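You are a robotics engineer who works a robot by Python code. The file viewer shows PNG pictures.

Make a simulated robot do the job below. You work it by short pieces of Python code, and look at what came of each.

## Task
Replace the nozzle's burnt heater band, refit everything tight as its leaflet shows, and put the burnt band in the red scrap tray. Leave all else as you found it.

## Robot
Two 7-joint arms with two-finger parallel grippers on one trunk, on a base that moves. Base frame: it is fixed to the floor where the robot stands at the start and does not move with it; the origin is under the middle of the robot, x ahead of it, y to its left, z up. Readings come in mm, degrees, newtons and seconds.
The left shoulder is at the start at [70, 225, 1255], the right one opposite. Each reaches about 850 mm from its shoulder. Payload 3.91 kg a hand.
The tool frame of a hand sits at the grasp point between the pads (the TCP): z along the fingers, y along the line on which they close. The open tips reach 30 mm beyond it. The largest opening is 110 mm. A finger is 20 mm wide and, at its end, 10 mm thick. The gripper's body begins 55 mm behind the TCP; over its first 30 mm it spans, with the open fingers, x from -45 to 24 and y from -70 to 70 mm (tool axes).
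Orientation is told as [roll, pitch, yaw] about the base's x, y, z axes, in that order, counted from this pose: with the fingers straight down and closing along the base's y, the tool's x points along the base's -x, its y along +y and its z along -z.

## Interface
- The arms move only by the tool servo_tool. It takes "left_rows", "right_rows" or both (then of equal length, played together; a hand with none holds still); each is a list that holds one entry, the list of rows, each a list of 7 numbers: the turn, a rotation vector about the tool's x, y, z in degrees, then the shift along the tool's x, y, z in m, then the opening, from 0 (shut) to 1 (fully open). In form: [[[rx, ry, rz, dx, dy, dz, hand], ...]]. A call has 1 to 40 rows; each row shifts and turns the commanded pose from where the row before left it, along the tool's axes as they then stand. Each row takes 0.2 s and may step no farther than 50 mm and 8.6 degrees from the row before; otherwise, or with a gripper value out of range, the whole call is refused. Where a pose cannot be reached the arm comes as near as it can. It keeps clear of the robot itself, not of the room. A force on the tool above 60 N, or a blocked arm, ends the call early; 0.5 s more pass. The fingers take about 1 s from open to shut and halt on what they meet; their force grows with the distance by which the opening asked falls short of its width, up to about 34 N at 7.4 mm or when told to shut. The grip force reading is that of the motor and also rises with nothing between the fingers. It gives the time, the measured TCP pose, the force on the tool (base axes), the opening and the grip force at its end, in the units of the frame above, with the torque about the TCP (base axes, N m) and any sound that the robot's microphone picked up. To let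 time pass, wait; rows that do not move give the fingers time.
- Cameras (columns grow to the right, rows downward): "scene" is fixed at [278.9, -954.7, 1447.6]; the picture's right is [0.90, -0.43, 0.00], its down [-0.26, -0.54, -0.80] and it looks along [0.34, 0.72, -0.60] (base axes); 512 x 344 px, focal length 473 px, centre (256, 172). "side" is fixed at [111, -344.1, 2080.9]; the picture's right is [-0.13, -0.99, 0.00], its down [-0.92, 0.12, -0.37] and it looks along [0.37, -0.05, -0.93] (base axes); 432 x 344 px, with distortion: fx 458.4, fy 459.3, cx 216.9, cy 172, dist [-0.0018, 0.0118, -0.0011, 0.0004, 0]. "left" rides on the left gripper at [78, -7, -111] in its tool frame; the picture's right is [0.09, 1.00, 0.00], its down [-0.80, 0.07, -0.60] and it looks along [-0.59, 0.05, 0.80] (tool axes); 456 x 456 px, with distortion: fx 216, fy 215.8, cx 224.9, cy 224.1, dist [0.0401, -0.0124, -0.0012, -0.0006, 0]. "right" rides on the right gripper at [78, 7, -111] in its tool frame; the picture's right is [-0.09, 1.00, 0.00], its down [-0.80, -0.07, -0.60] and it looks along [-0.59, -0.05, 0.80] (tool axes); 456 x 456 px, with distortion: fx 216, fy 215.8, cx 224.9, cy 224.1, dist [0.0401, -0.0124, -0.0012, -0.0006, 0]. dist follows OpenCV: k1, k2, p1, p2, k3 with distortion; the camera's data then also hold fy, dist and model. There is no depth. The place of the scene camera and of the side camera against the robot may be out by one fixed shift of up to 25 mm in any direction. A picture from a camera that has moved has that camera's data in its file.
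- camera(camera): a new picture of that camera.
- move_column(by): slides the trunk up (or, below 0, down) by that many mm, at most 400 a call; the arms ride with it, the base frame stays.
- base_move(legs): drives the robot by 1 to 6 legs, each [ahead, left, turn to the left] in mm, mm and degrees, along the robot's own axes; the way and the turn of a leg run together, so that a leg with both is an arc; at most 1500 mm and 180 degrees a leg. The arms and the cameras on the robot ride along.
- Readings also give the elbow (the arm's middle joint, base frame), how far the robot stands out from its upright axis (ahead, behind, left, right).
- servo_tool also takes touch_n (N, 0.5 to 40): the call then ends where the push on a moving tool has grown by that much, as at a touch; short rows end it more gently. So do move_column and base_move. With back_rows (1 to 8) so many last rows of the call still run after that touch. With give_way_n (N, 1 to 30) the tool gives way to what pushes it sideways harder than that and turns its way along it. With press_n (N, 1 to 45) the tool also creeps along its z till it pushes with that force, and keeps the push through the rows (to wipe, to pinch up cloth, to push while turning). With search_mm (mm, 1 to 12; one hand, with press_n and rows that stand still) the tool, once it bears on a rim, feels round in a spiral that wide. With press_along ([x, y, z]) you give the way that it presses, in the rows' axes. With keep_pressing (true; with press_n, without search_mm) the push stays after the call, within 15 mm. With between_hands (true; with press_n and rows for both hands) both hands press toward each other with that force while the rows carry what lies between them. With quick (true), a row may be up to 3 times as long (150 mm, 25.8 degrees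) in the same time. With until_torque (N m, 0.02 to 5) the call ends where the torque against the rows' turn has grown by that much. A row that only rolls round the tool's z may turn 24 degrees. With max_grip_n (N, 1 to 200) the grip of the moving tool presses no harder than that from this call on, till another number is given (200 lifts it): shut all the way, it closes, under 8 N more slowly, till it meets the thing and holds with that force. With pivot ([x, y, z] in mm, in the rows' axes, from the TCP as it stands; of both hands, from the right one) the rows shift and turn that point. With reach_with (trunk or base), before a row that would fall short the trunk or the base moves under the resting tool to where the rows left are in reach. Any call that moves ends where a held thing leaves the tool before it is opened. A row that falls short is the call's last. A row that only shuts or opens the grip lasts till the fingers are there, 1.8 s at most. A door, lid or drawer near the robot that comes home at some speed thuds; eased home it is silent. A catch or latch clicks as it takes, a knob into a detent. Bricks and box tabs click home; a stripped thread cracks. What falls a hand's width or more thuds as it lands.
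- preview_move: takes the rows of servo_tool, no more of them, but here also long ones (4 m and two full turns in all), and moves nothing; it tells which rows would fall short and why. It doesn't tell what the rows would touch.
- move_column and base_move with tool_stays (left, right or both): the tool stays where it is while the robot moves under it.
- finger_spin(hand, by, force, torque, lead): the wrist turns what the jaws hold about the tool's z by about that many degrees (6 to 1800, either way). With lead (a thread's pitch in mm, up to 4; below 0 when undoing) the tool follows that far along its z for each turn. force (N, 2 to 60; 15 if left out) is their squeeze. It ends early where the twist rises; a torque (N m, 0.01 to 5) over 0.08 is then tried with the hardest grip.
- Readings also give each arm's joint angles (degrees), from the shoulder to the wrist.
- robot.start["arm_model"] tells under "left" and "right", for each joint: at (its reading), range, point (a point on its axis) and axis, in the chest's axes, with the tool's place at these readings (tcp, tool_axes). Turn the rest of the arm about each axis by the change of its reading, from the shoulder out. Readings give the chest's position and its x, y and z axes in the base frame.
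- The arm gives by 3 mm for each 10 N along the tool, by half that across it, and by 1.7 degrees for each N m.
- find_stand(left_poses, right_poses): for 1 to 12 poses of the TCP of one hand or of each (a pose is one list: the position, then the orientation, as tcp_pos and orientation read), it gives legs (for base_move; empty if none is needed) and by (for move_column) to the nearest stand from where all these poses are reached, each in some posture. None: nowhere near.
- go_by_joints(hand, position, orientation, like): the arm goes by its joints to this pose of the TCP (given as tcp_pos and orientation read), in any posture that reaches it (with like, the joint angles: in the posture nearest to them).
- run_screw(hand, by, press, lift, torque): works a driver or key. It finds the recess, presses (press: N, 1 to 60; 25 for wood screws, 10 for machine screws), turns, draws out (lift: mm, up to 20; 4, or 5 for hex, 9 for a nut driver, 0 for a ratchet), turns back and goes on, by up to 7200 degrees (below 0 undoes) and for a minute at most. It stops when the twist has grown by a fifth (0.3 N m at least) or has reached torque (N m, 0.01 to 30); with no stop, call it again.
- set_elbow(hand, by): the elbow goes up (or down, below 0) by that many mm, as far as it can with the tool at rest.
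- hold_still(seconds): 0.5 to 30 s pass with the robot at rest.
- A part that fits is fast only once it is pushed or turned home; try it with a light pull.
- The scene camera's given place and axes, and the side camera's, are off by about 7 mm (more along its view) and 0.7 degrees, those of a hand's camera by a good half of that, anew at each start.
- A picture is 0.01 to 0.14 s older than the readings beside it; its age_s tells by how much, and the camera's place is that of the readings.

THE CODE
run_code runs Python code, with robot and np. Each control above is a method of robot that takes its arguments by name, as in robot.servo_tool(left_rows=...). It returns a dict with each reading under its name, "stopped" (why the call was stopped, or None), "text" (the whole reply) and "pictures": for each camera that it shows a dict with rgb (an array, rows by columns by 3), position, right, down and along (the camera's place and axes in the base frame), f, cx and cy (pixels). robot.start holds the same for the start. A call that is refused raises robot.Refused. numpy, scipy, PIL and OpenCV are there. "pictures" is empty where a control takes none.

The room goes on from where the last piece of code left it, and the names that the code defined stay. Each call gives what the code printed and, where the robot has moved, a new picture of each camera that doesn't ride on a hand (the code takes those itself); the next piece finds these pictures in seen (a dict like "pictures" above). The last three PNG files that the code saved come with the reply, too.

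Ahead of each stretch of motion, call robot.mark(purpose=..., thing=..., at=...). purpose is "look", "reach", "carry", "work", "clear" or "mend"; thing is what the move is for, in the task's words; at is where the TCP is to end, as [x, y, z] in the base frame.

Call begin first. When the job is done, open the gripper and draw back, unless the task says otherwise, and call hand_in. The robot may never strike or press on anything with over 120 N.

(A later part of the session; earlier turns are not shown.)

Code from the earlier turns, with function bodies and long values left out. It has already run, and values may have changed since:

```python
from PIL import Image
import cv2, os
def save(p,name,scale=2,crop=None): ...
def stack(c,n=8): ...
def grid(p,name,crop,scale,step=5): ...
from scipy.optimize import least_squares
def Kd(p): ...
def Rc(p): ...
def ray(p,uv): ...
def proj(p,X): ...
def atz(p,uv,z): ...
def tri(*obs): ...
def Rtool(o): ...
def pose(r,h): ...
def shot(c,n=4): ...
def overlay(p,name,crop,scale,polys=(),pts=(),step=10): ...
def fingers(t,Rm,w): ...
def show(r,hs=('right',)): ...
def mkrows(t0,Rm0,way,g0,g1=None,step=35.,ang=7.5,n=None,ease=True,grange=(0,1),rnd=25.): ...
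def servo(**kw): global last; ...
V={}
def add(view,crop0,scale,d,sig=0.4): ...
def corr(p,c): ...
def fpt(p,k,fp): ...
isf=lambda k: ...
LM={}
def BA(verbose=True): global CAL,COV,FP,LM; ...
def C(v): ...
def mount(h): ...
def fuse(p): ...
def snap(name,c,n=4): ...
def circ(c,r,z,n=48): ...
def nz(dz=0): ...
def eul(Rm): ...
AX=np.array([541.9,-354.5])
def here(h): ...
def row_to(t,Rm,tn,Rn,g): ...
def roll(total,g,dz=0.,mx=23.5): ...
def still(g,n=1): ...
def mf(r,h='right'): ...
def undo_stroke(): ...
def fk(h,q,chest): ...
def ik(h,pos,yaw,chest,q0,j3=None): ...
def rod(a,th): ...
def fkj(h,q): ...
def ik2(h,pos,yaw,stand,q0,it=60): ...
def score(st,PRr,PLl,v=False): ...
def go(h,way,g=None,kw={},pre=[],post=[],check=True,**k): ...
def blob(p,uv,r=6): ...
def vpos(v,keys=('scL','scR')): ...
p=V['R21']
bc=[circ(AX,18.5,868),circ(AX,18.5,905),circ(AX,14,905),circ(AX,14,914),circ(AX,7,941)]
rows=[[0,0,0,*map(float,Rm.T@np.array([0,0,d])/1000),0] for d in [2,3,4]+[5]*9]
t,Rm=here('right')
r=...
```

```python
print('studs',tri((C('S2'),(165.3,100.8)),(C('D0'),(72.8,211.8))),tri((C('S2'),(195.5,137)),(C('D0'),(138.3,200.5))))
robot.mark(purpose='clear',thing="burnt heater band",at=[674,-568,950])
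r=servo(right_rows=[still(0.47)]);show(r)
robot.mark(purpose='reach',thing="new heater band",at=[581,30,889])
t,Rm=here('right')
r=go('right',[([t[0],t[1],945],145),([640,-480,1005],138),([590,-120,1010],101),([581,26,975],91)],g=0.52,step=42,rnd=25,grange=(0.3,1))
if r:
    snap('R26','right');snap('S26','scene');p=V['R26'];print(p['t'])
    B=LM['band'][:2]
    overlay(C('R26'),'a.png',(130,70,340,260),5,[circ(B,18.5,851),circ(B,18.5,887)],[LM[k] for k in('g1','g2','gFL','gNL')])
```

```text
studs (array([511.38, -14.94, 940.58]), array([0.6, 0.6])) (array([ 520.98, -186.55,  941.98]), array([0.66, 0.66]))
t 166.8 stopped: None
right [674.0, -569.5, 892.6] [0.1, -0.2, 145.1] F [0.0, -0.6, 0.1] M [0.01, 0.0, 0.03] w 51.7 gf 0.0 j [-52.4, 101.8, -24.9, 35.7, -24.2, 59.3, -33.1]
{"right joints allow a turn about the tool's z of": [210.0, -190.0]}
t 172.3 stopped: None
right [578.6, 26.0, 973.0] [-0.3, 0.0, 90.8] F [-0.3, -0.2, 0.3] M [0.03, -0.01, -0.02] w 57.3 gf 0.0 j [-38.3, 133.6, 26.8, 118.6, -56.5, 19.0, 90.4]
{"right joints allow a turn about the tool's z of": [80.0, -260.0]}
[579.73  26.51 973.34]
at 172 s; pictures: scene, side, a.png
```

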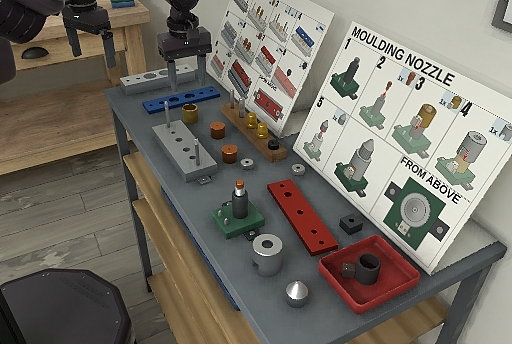

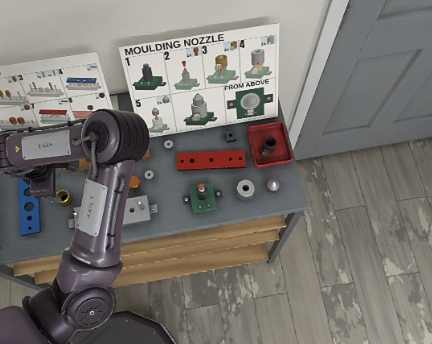

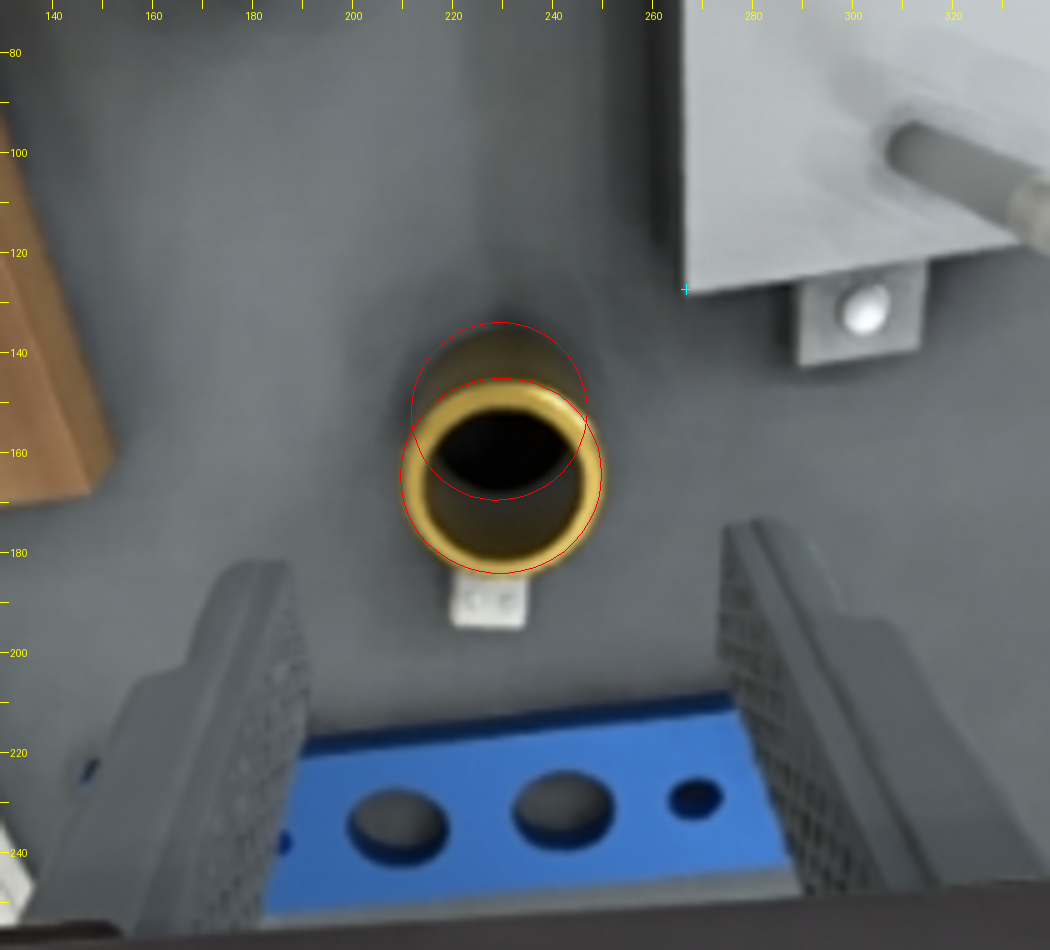

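```python
p=C('R26')
def ring(p,z,mask,c0):
    """least-squares circle through a mask's outer outline, on the plane z"""
    cs,_=cv2.findContours(mask.astype(np.uint8),cv2.RETR_CCOMP,cv2.CHAIN_APPROX_NONE)
    return cs
up=8;crop=(200,135,260,200)
im=np.asarray(Image.fromarray(p['rgb']).crop(crop).resize((60*up,65*up),Image.BICUBIC)).astype(float)
m=((im[...,0]-im[...,2])>45)&(im[...,0]>125)
cs,_=cv2.findContours(m.astype(np.uint8),cv2.RETR_CCOMP,cv2.CHAIN_APPROX_NONE)
for c in sorted(cs,key=len)[-2:]:
    uv=(c[:,0]+0.5)/up-0.5+crop[:2];X=np.array([atz(p,u,887.5) for u in uv[::5]])[:,:2]
    s=least_squares(lambda q:np.hypot(*(X-q[:2]).T)-q[2],[581,30,17],loss='soft_l1',f_scale=.3);print(s.x,np.std(s.fun));B=s.x[:2]
T=[atz(p,u,874) for u in[(219.6,194.8),(234.6,195),(224.2,189.5),(230.6,189.5)]];print(T)
for a,b in((0,1),(2,3)):
    d=(T[a]+T[b])[:2]/2-B;print(np.degrees(np.arctan2(d[1],d[0])),np.linalg.norm(d),np.linalg.norm(T[a]-T[b]))
overlay(p,'a.png',(200,130,260,205),14,[circ(B,18.7,887.5),circ(B,14.7,887.5)],T,5)
```

```text
[580.27  31.39  14.95] 0.07786066701522674
[579.94  31.08  18.57] 0.190108477680086
[array([593.46,  66.97, 874.  ]), array([577.39,  68.33, 874.  ]), array([588.05,  60.99, 874.  ]), array([581.31,  61.46, 874.  ])]
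81.46531215098744 36.97387704639481 16.12191069555143
81.06226886707688 30.517881864977248 6.761453943210931
at 172 s; pictures: a.png
```

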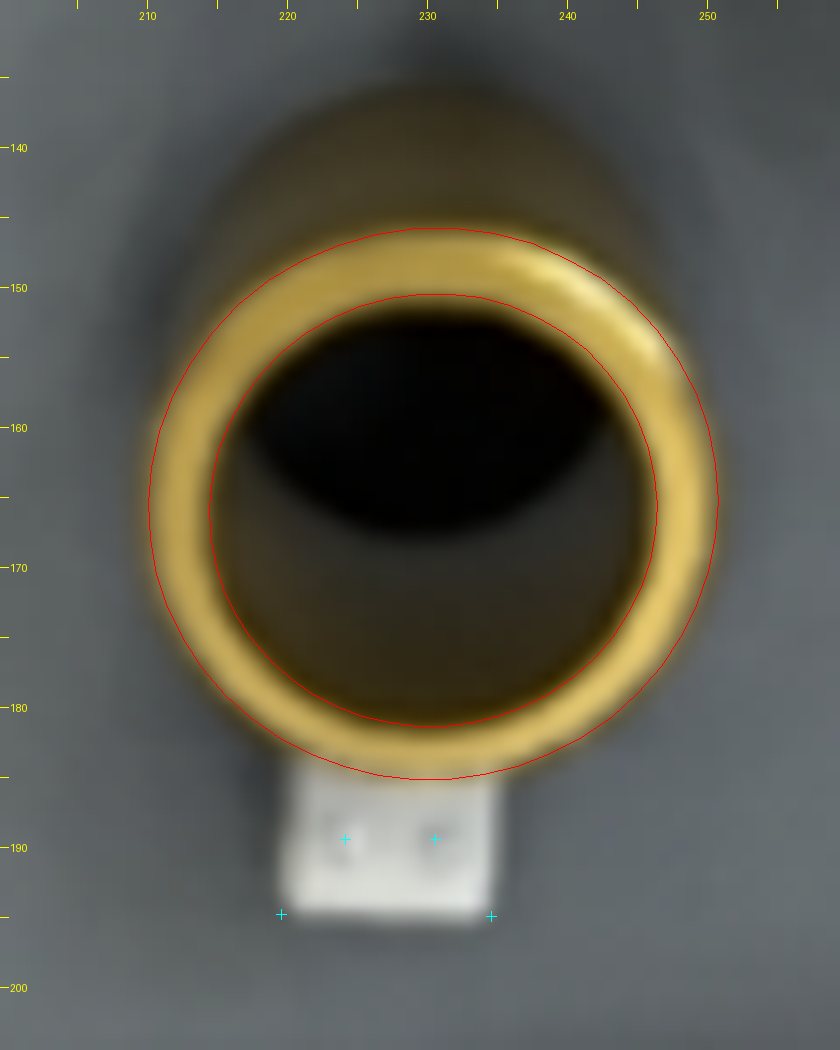

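```python
B=np.array([580.1,31.2])
go('right',[([*B,935],82),([*B,889.5],82)],g=0.46,step=22,rnd=10)
snap('R27','right');p=V['R27'];print(p['t'])
overlay(C('R27'),'a.png',(150,110,320,265),6,[circ(B,18.7,851),circ(B,18.7,887.5)]+fingers(p['t'],p['R'],p['w']))
```

```text
t 174.5 stopped: None
right [580.0, 31.0, 889.6] [0.1, -0.2, 82.3] F [-0.3, -0.4, -0.4] M [0.0, 0.01, 0.04] w 50.2 gf 0.1 j [-53.5, 135.8, 27.1, 113.9, -48.1, 9.9, 99.2]
{"right joints allow a turn about the tool's z of": [80.0, -270.0]}
[580.75  31.86 889.72]
at 175 s; pictures: scene, side, a.png
```

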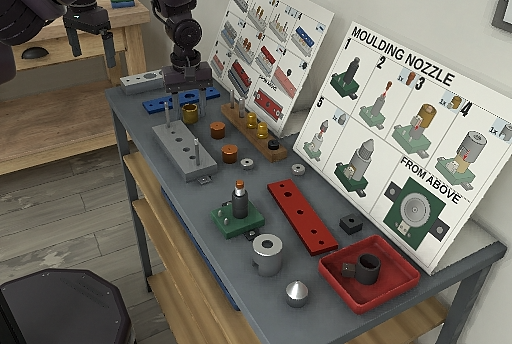

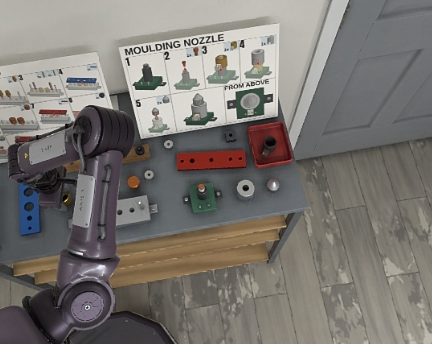

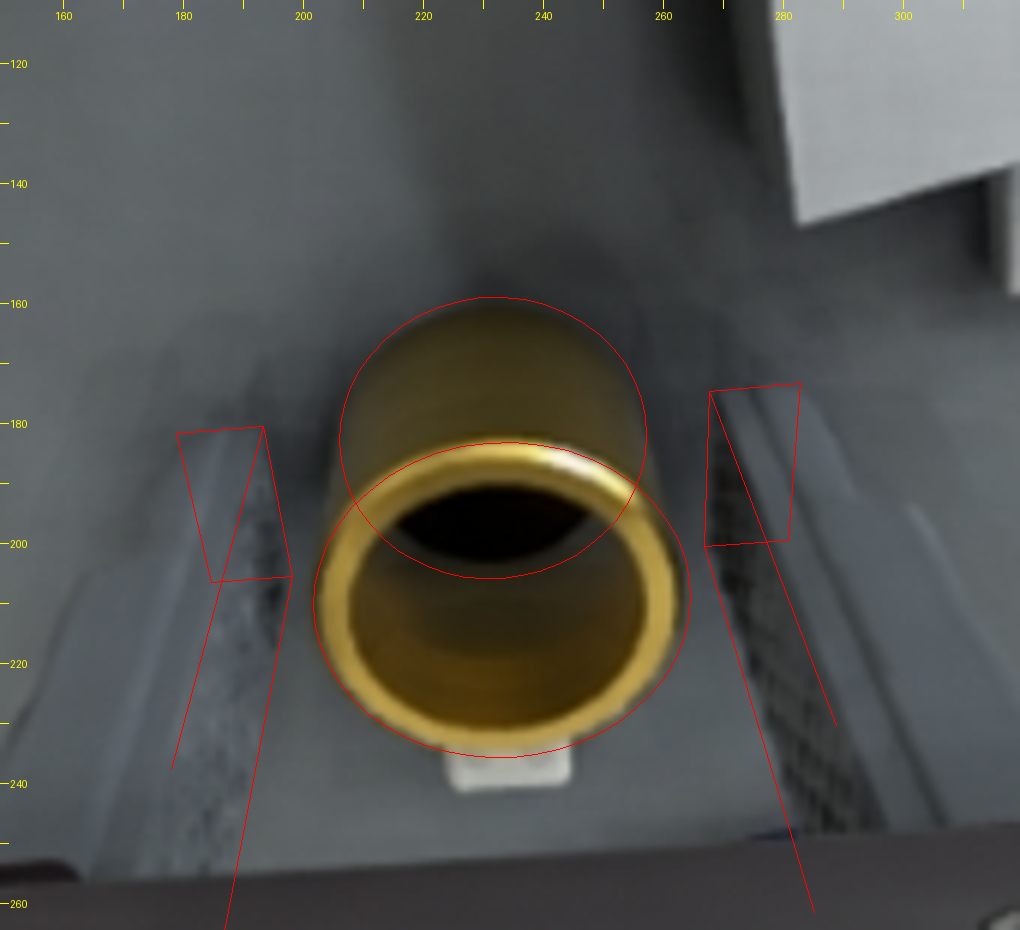

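```python
r=servo(right_rows=[still(0.0)+still(0.0,1)],max_grip_n=22);show(r)
snap('R28','right');print(V['R28']['t'])
robot.mark(purpose='carry',thing="new heater band",at=[*AX,906])
t,Rm=here('right')
r=go('right',[([t[0],t[1],975],82),([582,-40,1008],100),([555,-280,1008],168),([*AX,1004],183.6),([*AX,992],183.6)],step=36,rnd=18)
if r:
    snap('R29','right');snap('S29','scene');p=V['R29'];print(p['t'],vpos('R29'),eul(p['R']))
    a=np.hstack([np.asarray(Image.fromarray(V[k]['rgb']).crop((175,110,290,255)).resize((690,870),Image.BICUBIC)) for k in('R23','R29')]);Image.fromarray(a).save('a.png')
    save(V['S29'],'b.png',9,(200,130,290,250))
```

```text
t 176.0 stopped: None
right [579.9, 30.7, 889.7] [0.2, -0.2, 82.1] F [-0.2, -0.4, 0.1] M [0.0, -0.02, 0.02] w 37.6 gf 20.1 j [-53.5, 135.7, 27.1, 113.8, -48.1, 10.1, 99.0]
{"right joints allow a turn about the tool's z of": [80.0, -270.0]}
[580.62  31.32 889.76]
t 180.2 stopped: None
right [542.5, -353.9, 992.8] [0.4, 0.2, -176.3] F [0.3, -0.4, -0.3] M [-0.03, 0.02, 0.03] w 37.6 gf 19.4 j [27.5, 138.1, -64.9, 115.5, -48.5, 26.1, -63.2]
{"right joints allow a turn about the tool's z of": [240.0, -120.0]}
[ 543.47 -353.5   993.65] [ 543.15 -353.72  993.35] [   0.42    0.19 -176.3 ]
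at 180 s; pictures: scene, side, a.png, b.png
```

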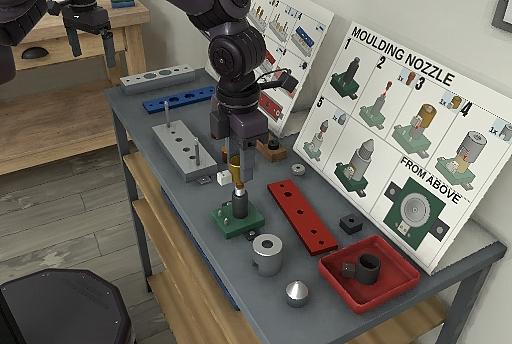

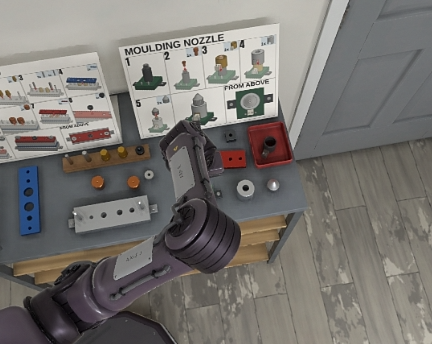

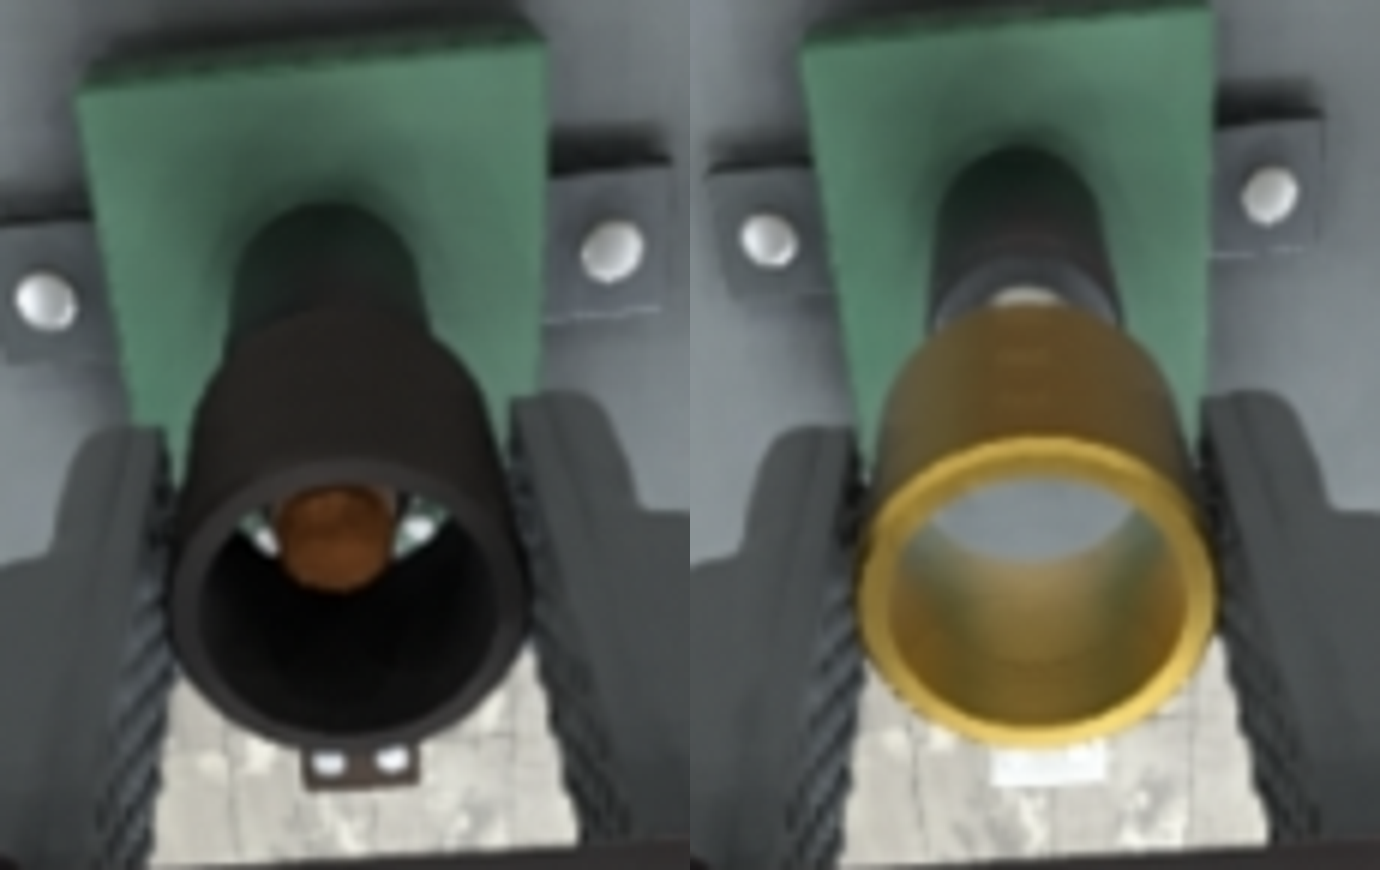

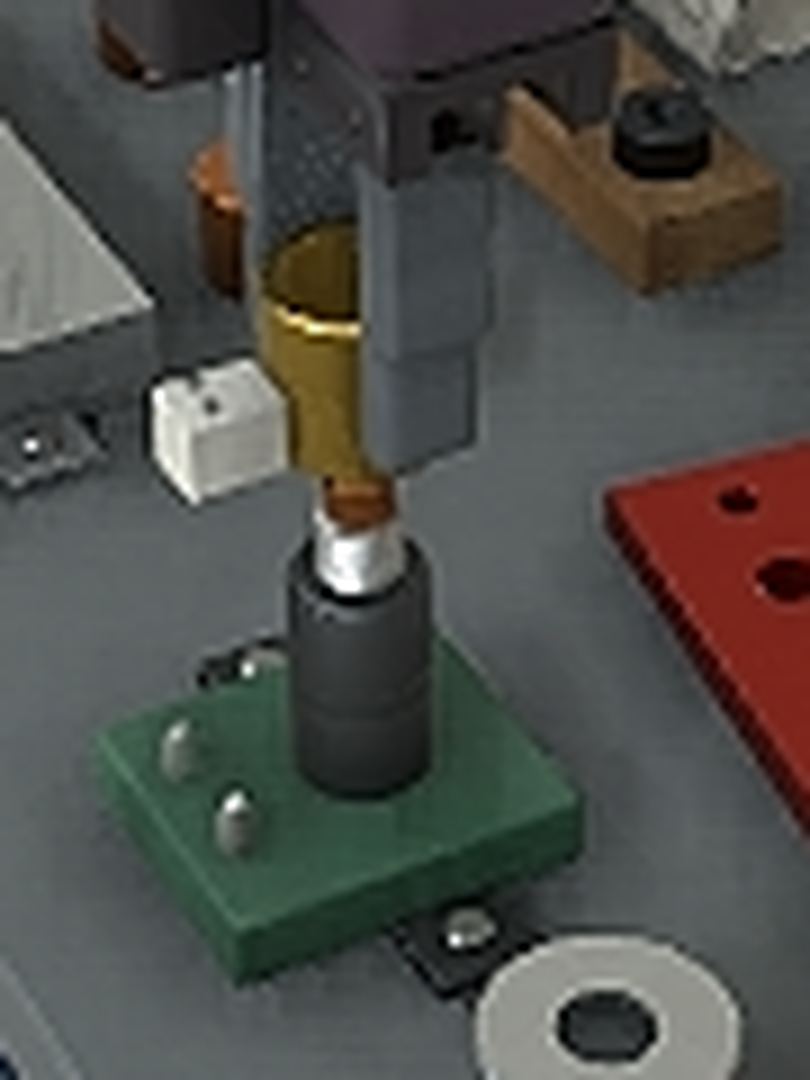

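```python
def held_ring(v,zt,crop=(195,175,270,242)):
    p=C(v);up=8
    im=np.asarray(Image.fromarray(p['rgb']).crop(crop).resize(((crop[2]-crop[0])*up,(crop[3]-crop[1])*up),Image.BICUBIC)).astype(float)
    m=((im[...,0]-im[...,2])>70)&(im[...,1]>115)
    cs,_=cv2.findContours(m.astype(np.uint8),cv2.RETR_CCOMP,cv2.CHAIN_APPROX_NONE)
    c=sorted(cs,key=lambda c:cv2.contourArea(c))[-1]
    uv=(c[:,0]+0.5)/up-0.5+crop[:2];X=[]
    for u in uv[::5]:
        o,d=ray(p,u);o=V[v]['R'].T@(o-V[v]['t']);d=V[v]['R'].T@d;X.append((o+d*(zt-o[2])/d[2])[:2])
    X=np.array(X);s=least_squares(lambda q:np.hypot(*(X-q[:2]).T)-q[2],[0,0,18],loss='soft_l1',f_scale=.3);return s.x,np.std(s.fun)
for zt in(2,3,4):print(zt,held_ring('R29',zt))
off=held_ring('R29',2.7)[0][:2]
def target(off,yaw,z): return np.r_[AX-(Rtool([0,0,yaw])@np.r_[off,0])[:2],z]
tg=target(off,183.1,962);print(tg)
go('right',[(tg,183.1)],step=12)
snap('R30','right');snap('S30','scene');p=V['R30'];print(p['t'],vpos('R30'),eul(p['R']))
a=np.hstack([np.asarray(Image.fromarray(V[k]['rgb']).crop((175,110,290,255)).resize((690,870),Image.BICUBIC)) for k in('R23','R30')]);Image.fromarray(a).save('a.png')
a=np.hstack([np.asarray(Image.fromarray(V[k]['rgb']).crop((205,160,270,245)).resize((650,850),Image.BICUBIC)) for k in('S23','S30')]);Image.fromarray(a).save('b.png')
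```

```text
2 (array([ 0.32,  0.13, 16.19]), np.float64(1.304031989289241))
3 (array([-0.35,  0.11, 16.35]), np.float64(1.3164064401537372))
4 (array([-1.02,  0.09, 16.5 ]), np.float64(1.3287808951991353))
[ 542.04 -354.38  962.  ]
t 181.5 stopped: None
right [540.3, -354.6, 960.7] [-0.3, -0.1, -176.9] F [-1.5, -0.8, -0.5] M [0.02, -0.03, 0.03] w 37.6 gf 19.8 j [27.4, 134.2, -68.5, 114.5, -45.6, 23.0, -62.7]
{"right joints allow a turn about the tool's z of": [240.0, -120.0]}
[ 540.33 -355.16  961.26] [ 541.19 -355.04  960.97] [  -0.31   -0.13 -176.9 ]
at 182 s; pictures: scene, side, a.png, b.png
```

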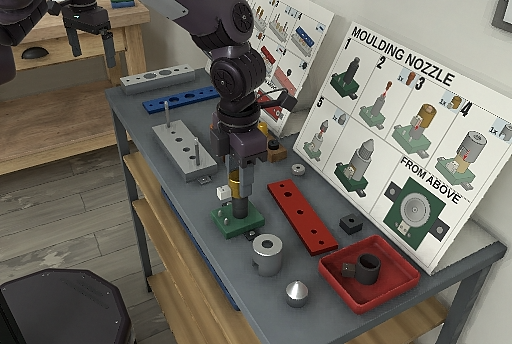

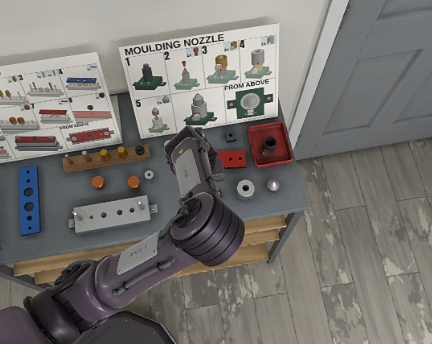

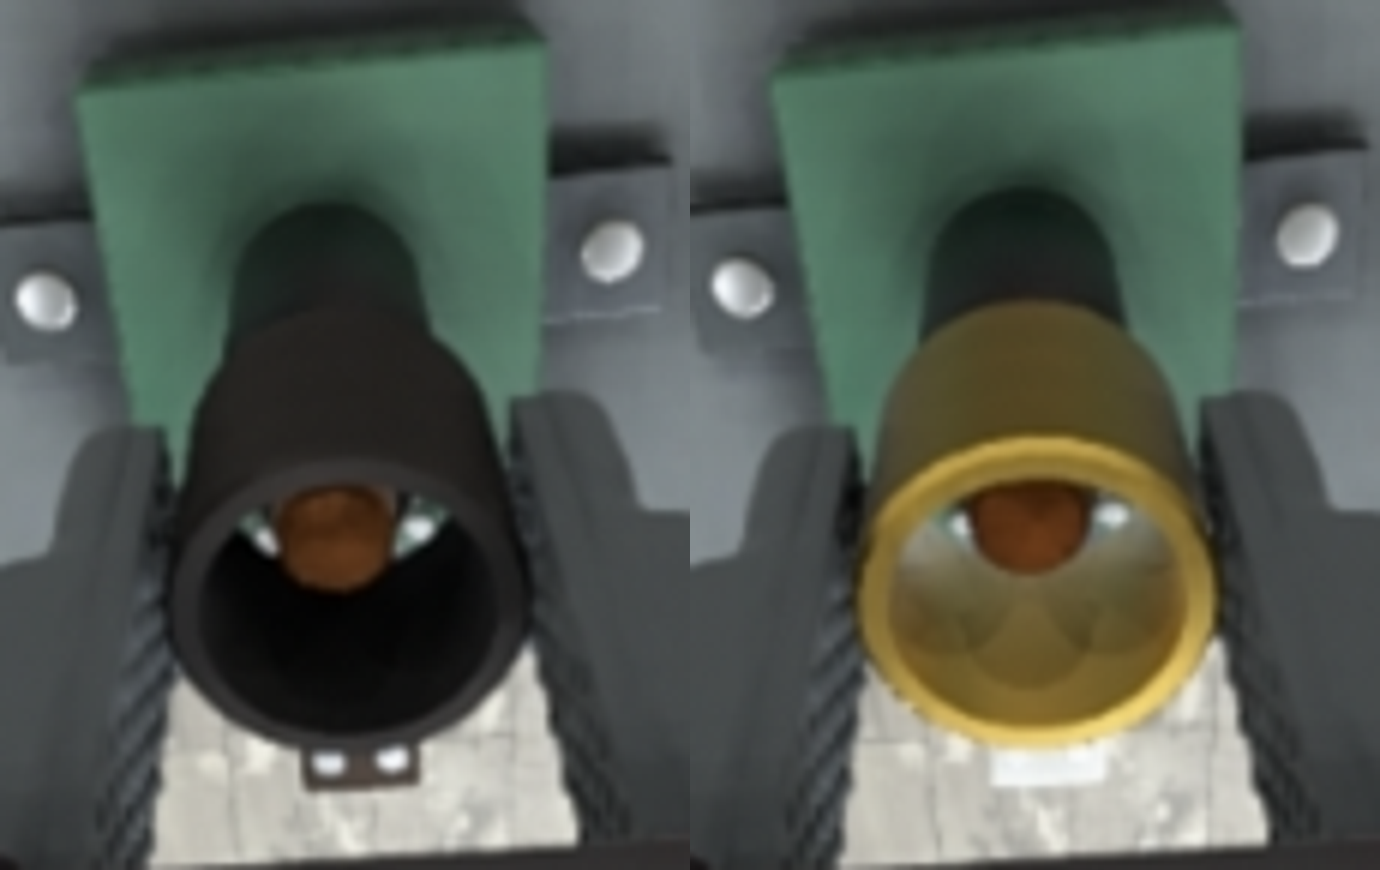

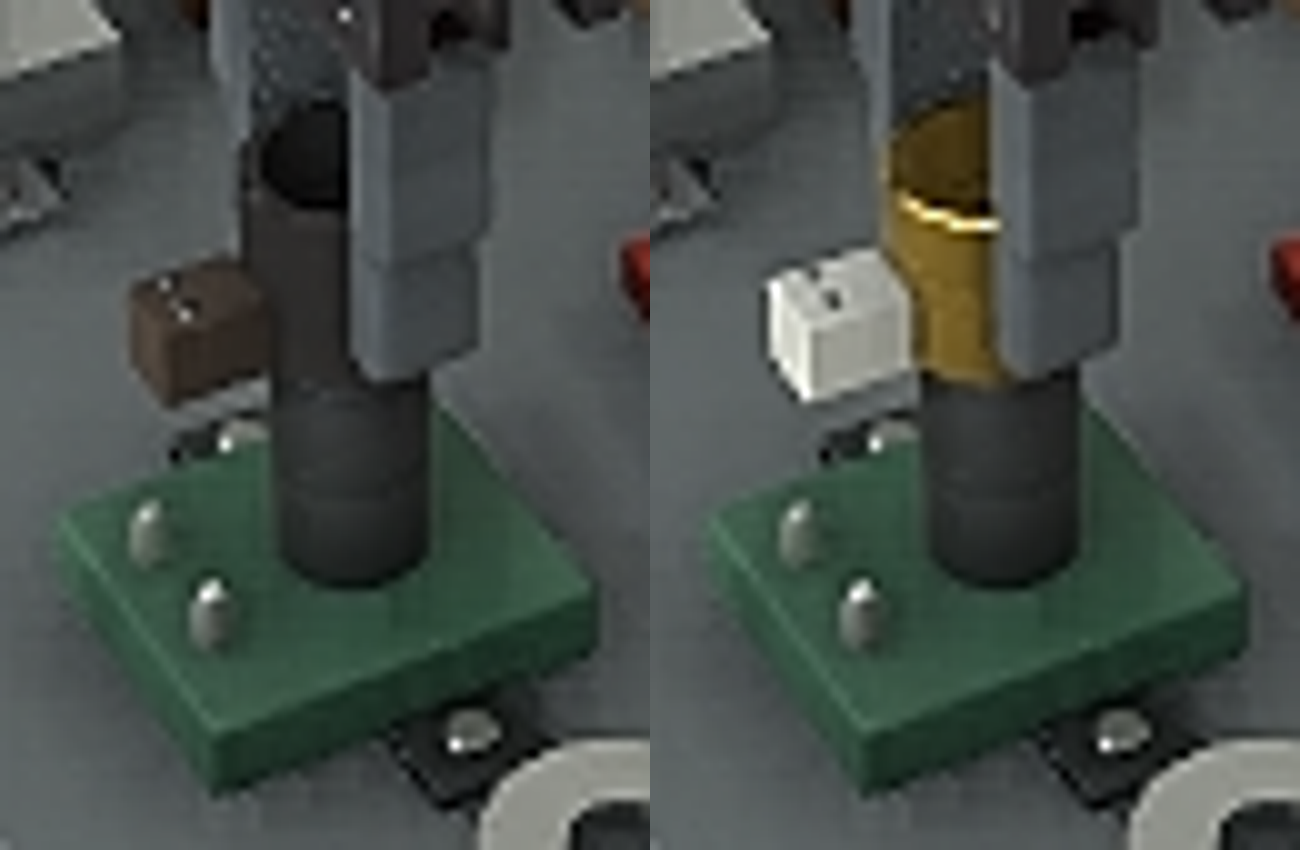

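```python
robot.mark(purpose='carry',thing="new heater band",at=[*AX,906.5])
t,Rm=V['R30']['t'],V['R30']['R'];Rn=Rtool([-0.1,0,183.3])
rows=[row_to(t,Rm,t+[0.8,0.3,-2],Rn,0)]+[[0,0,0,0,0,d/1000,0] for d in [2.5]*4+[4]*7+[2.5]*4+[1.5]*6]
r=servo(right_rows=[rows],touch_n=7);show(r)
snap('R31','right');snap('S31','scene');p=V['R31'];print(p['t'],eul(p['R']))
a=np.hstack([np.asarray(Image.fromarray(V[k]['rgb']).crop((175,120,290,265)).resize((690,870),Image.BICUBIC)) for k in('R22','R31')]);Image.fromarray(a).save('a.png')
a=np.hstack([np.asarray(Image.fromarray(V[k]['rgb']).crop((205,160,270,245)).resize((650,850),Image.BICUBIC)) for k in('S20','S31')]);Image.fromarray(a).save('b.png')
```

```text
t 186.5 stopped: stopped in row 22 (right hand): the force on the tool changed by as much as was asked; the commanded pose now lies on the row's line, as far along as the tool got
right [542.6, -353.5, 907.4] [-0.2, -0.1, -176.9] F [1.1, 2.6, 0.0] M [0.01, 0.01, -0.04] w 37.6 gf 20.3 j [26.1, 126.8, -73.2, 111.7, -40.9, 17.1, -62.3]
{"right joints allow a turn about the tool's z of": [250.0, -140.0], 'stopped in row 22 (right hand)': "the force on the tool changed by as much as was asked; the commanded pose now lies on the row's line, as far along as the tool got"}
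[ 542.79 -353.63  907.35] [  -0.27   -0.13 -176.93]
at 186 s; pictures: scene, side, a.png, b.png
```

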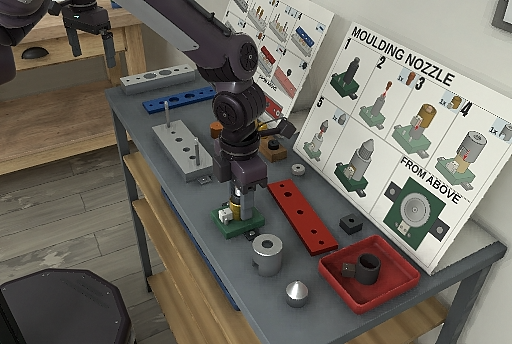

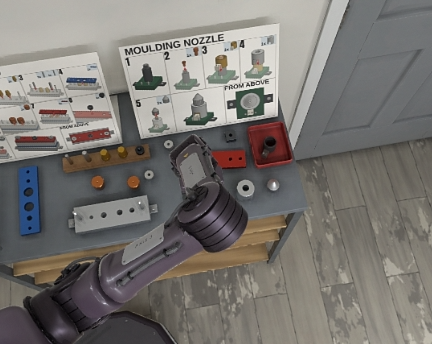

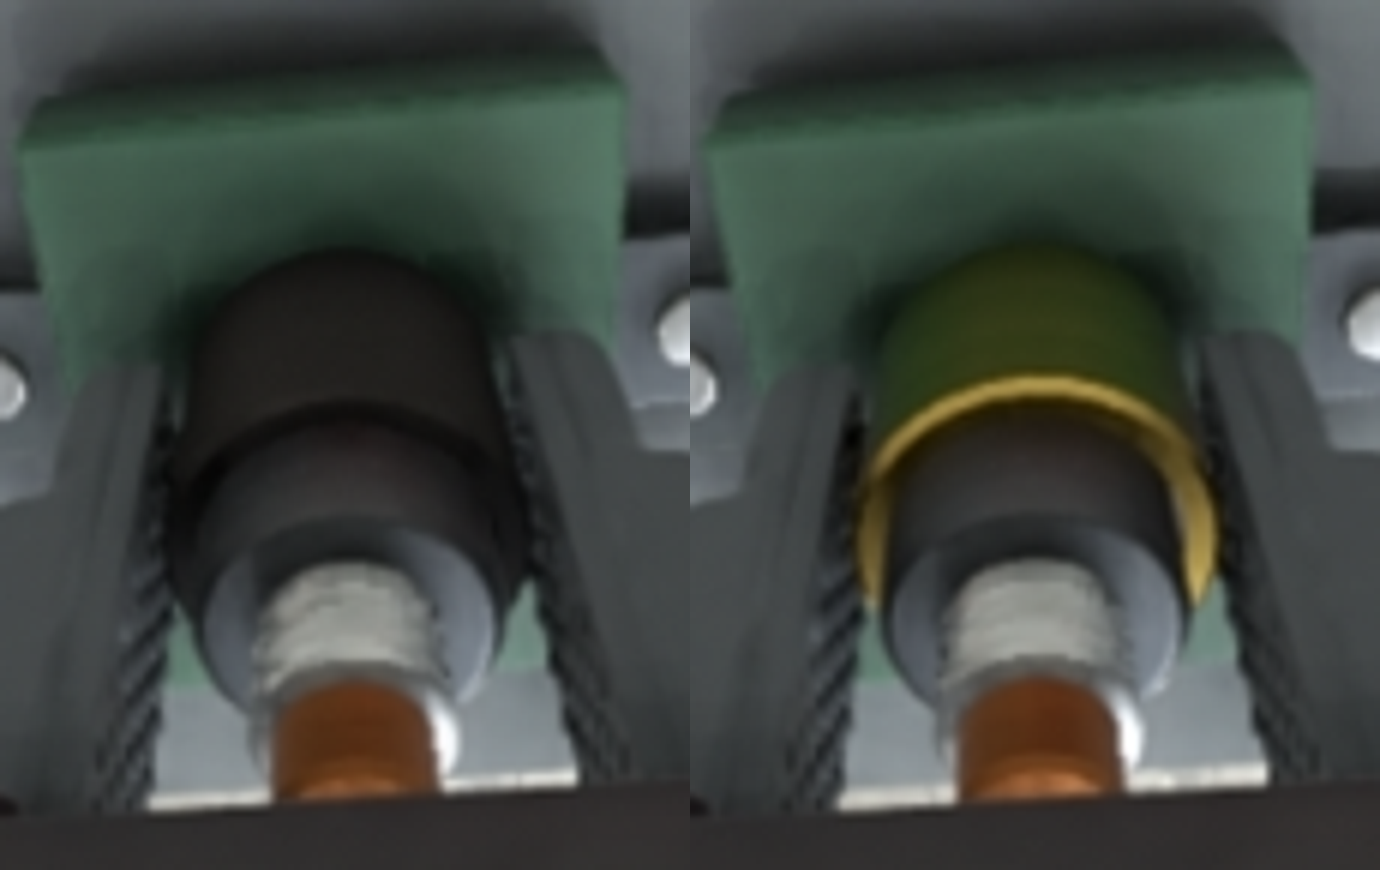

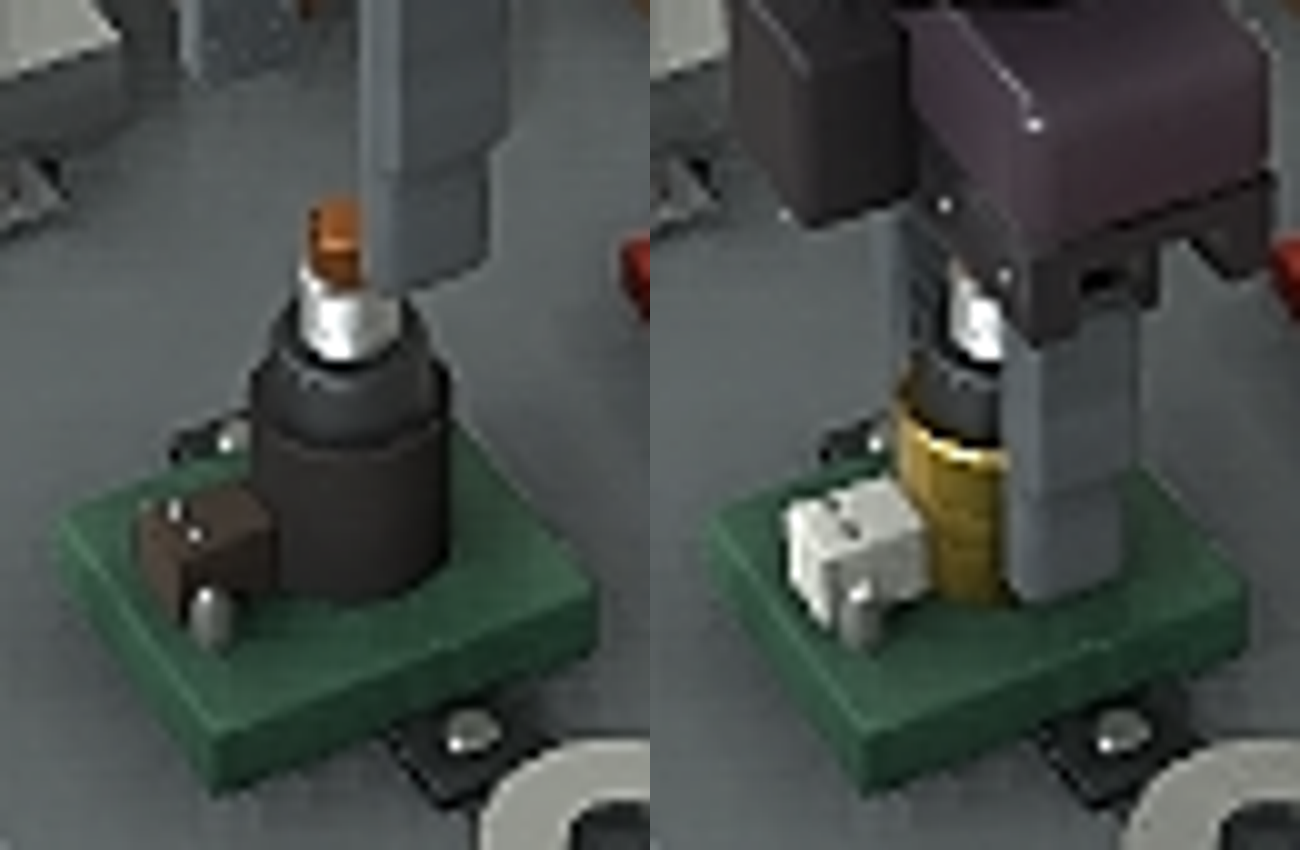

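```python
robot.mark(purpose='clear',thing="new heater band",at=[*AX,988])
r=servo(right_rows=[still(0.48)]);show(r)
t,Rm=here('right')
go('right',[([t[0],t[1],988],183.5)],g=0.58,step=30)
snap('R32','right');snap('S32','scene')
a=np.hstack([np.asarray(Image.fromarray(V[k]['rgb']).crop((180,100,285,205)).resize((735,735),Image.BICUBIC)) for k in('R20','R32')]);Image.fromarray(a).save('a.png')
a=np.hstack([np.asarray(Image.fromarray(V[k]['rgb']).crop((205,160,270,245)).resize((650,850),Image.BICUBIC)) for k in('S20','S32')]);Image.fromarray(a).save('b.png')
```

```text
t 187.6 stopped: None
right [541.3, -354.4, 908.0] [-0.2, -0.2, -176.9] F [0.2, -0.2, 0.3] M [0.01, -0.03, 0.0] w 52.5 gf 0.1 j [26.0, 126.7, -73.2, 111.8, -41.0, 17.0, -62.2]
{"right joints allow a turn about the tool's z of": [250.0, -140.0]}
t 189.5 stopped: None
right [541.5, -353.7, 989.4] [0.2, 0.1, -176.1] F [-0.2, -0.2, -0.1] M [0.0, -0.04, 0.0] w 66.4 gf 0.1 j [27.0, 137.9, -65.7, 115.5, -47.0, 25.9, -63.2]
{"right joints allow a turn about the tool's z of": [240.0, -120.0]}
at 190 s; pictures: scene, side, a.png, b.png
```

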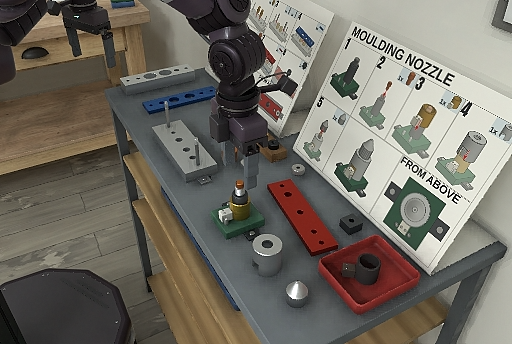

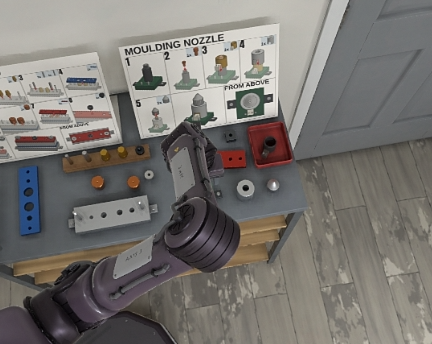

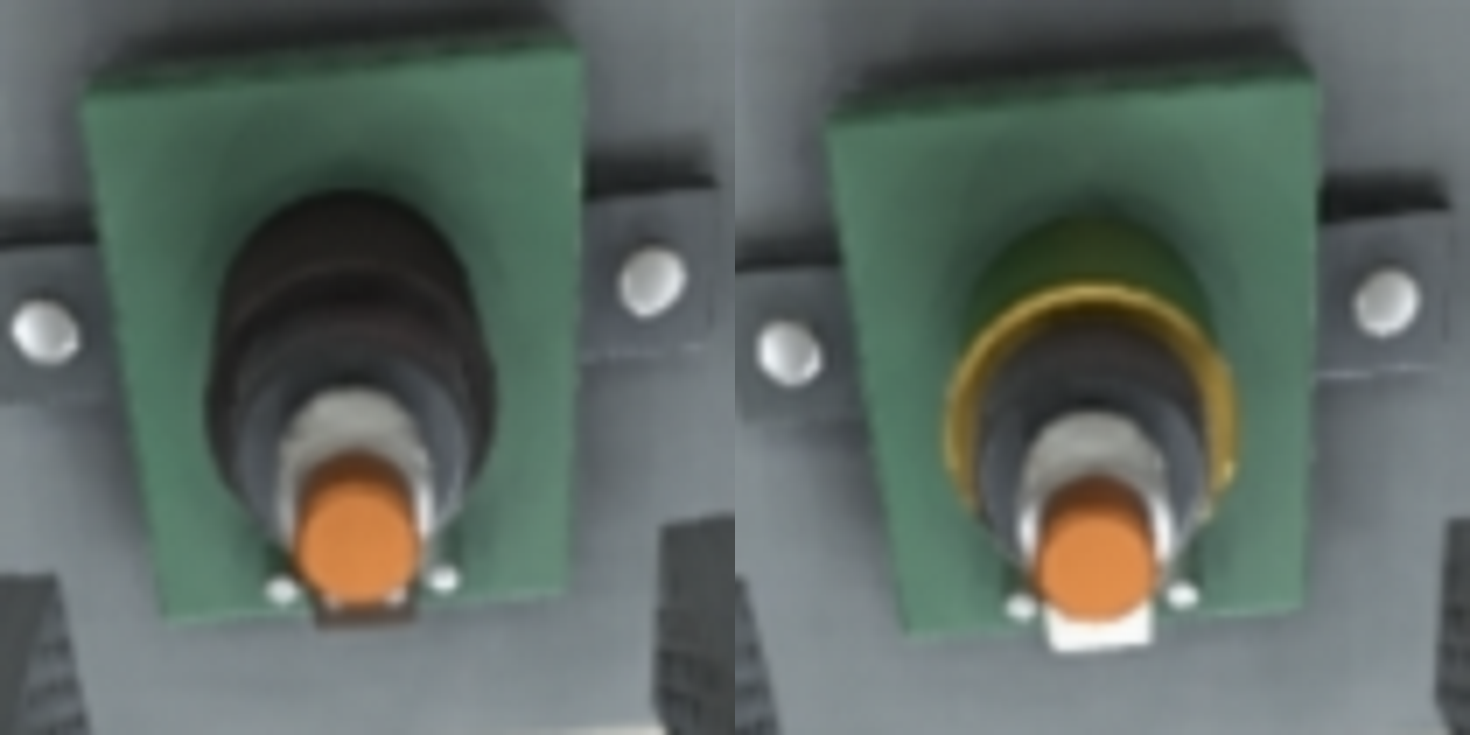

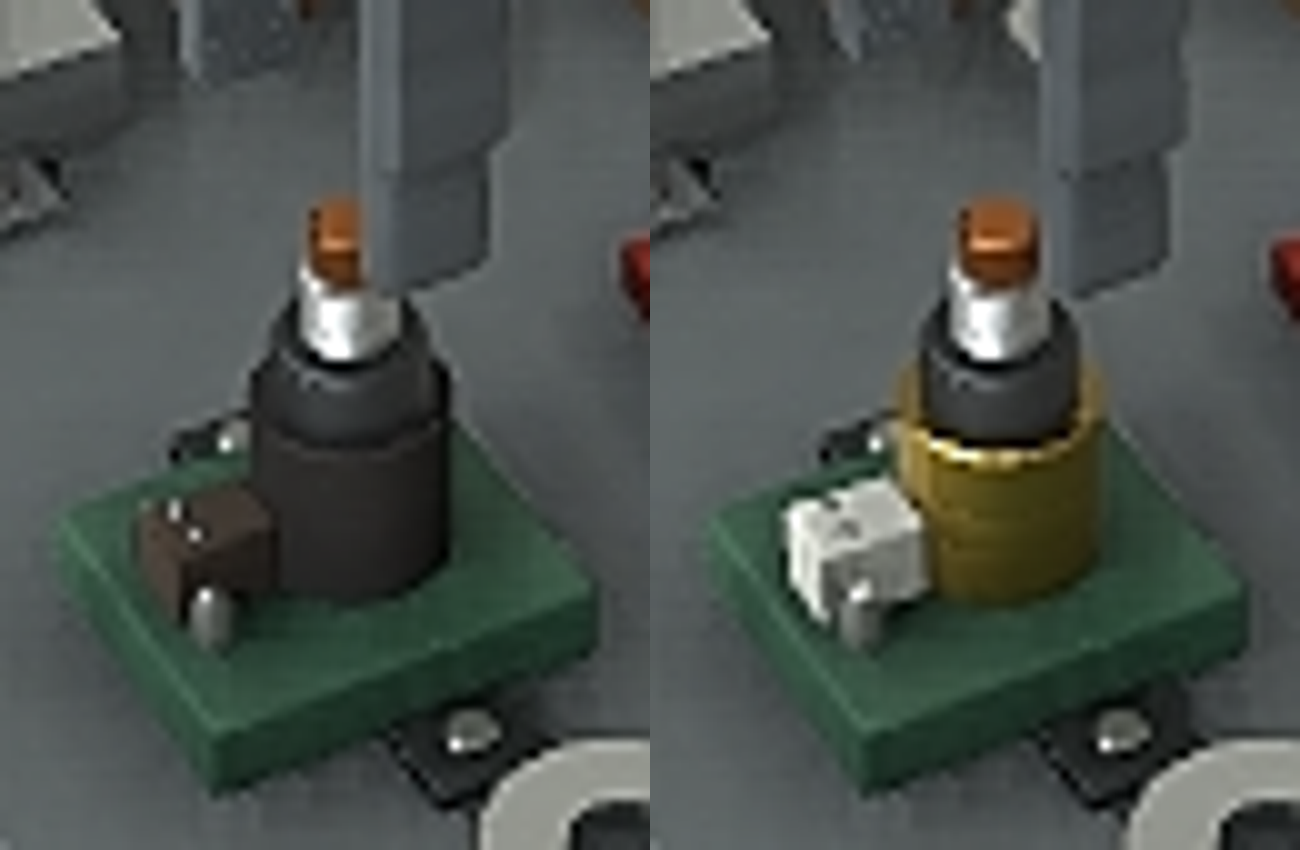

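```python
cp=np.array([537.7,-475.0])
robot.mark(purpose='reach',thing="nozzle's cover",at=[*cp,894.5])
go('right',[([540,-430,985],183.4),([*cp,955],183.4),([*cp,894.5],183.4)],g=0.58,step=28,rnd=18)
snap('R33','right');print(V['R33']['t'],V['R19']['t'])
a=np.hstack([np.asarray(Image.fromarray(V[k]['rgb']).crop((170,120,295,265)).resize((750,870),Image.BICUBIC)) for k in('R19','R33')]);Image.fromarray(a).save('a.png')
```

```text
t 191.7 stopped: None
right [536.8, -475.0, 893.9] [0.1, 0.1, -176.6] F [0.2, -0.7, 0.2] M [0.0, 0.03, 0.0] w 63.6 gf 0.0 j [26.3, 123.2, -85.9, 92.5, -33.6, 27.1, -75.6]
{"right joints allow a turn about the tool's z of": [270.0, -150.0]}
[ 537.22 -474.99  894.03] [ 538.94 -474.74  894.84]
at 192 s; pictures: scene, side, a.png
```

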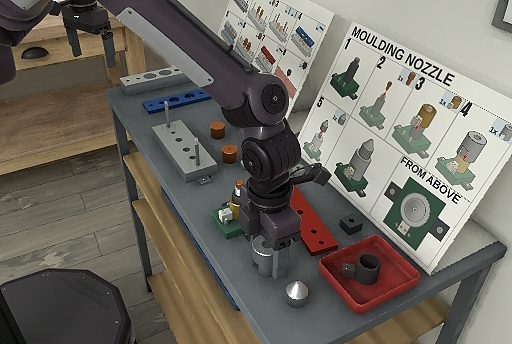

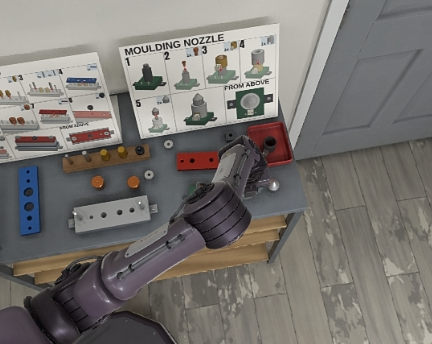

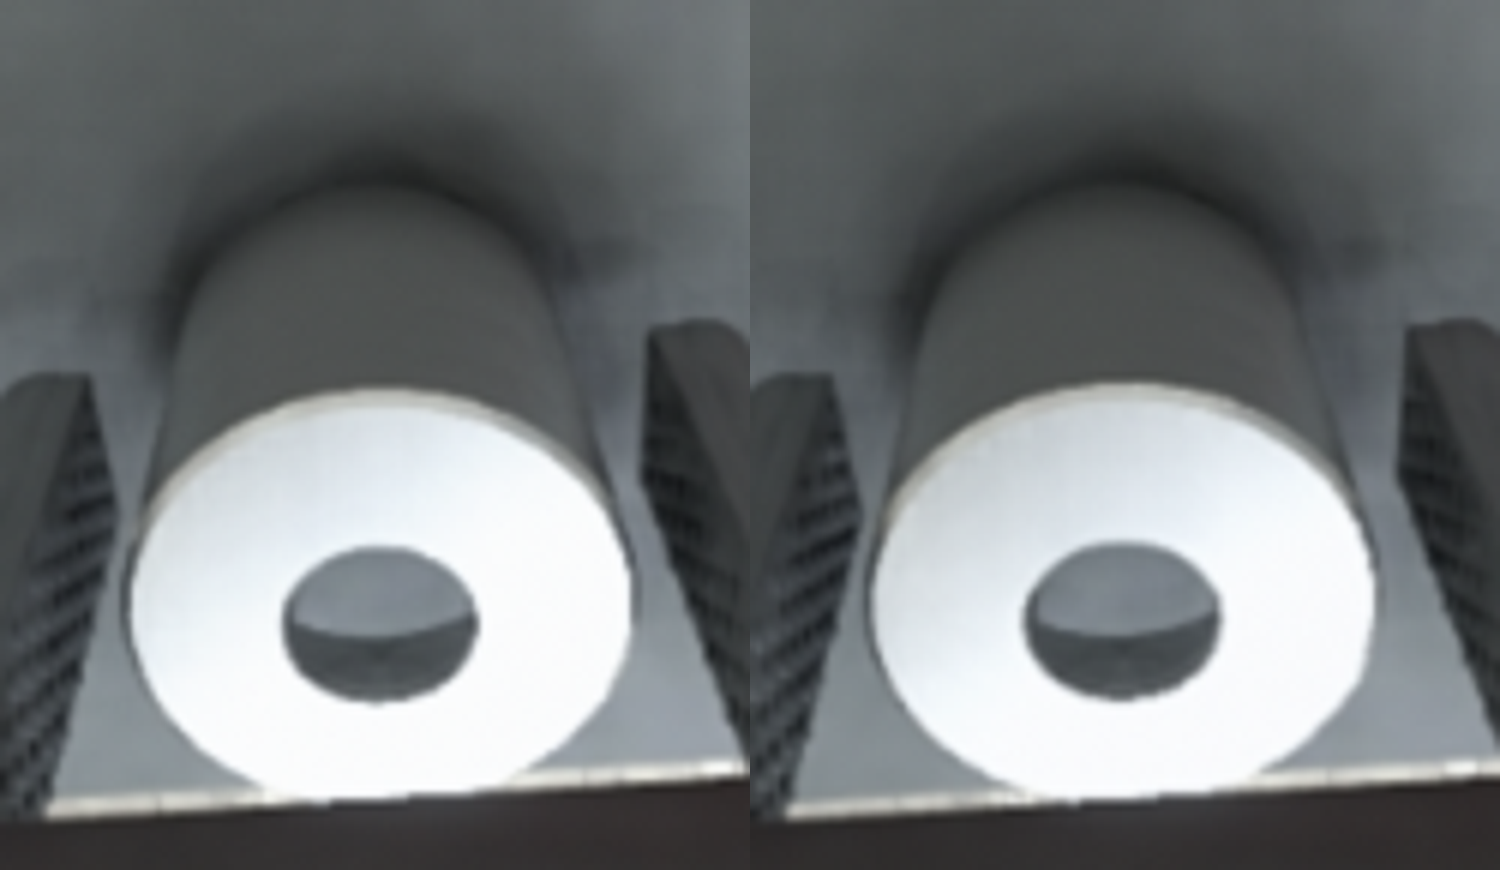

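```python
r=servo(right_rows=[still(0.0)+still(0.0,1)],max_grip_n=20);show(r)
robot.mark(purpose='carry',thing="nozzle's cover",at=[*AX,912])
t,Rm=here('right')
r=go('right',[([t[0],t[1],975],183.5),([540,-425,1008],183.6),([*AX,1008],183.6),([*AX,993],183.6)],step=26,rnd=14)
snap('R34','right');snap('S34','scene');p=V['R34'];print(p['t'],vpos('R34'),eul(p['R']))
a=np.hstack([np.asarray(Image.fromarray(V[k]['rgb']).crop((170,110,295,260)).resize((750,900),Image.BICUBIC)) for k in('R17','R34')]);Image.fromarray(a).save('a.png')
save(V['S34'],'b.png',9,(200,130,290,250))
```

```text
t 193.3 stopped: None
right [537.0, -475.2, 893.8] [0.1, 0.0, -176.6] F [0.0, 1.1, -0.6] M [0.04, 0.0, 0.02] w 48.7 gf 19.8 j [26.2, 123.1, -85.8, 92.4, -33.7, 27.2, -75.6]
{"right joints allow a turn about the tool's z of": [270.0, -150.0]}
t 195.9 stopped: None
right [541.3, -354.5, 992.9] [0.1, 0.0, -176.7] F [0.1, -0.3, -0.1] M [-0.05, -0.03, 0.03] w 48.7 gf 20.5 j [26.1, 139.0, -65.1, 115.7, -46.6, 27.0, -62.5]
{"right joints allow a turn about the tool's z of": [240.0, -120.0]}
[ 541.9  -354.1   993.12] [ 541.65 -355.22  992.85] [   0.1     0.03 -176.68]
at 196 s; pictures: scene, side, a.png, b.png
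```

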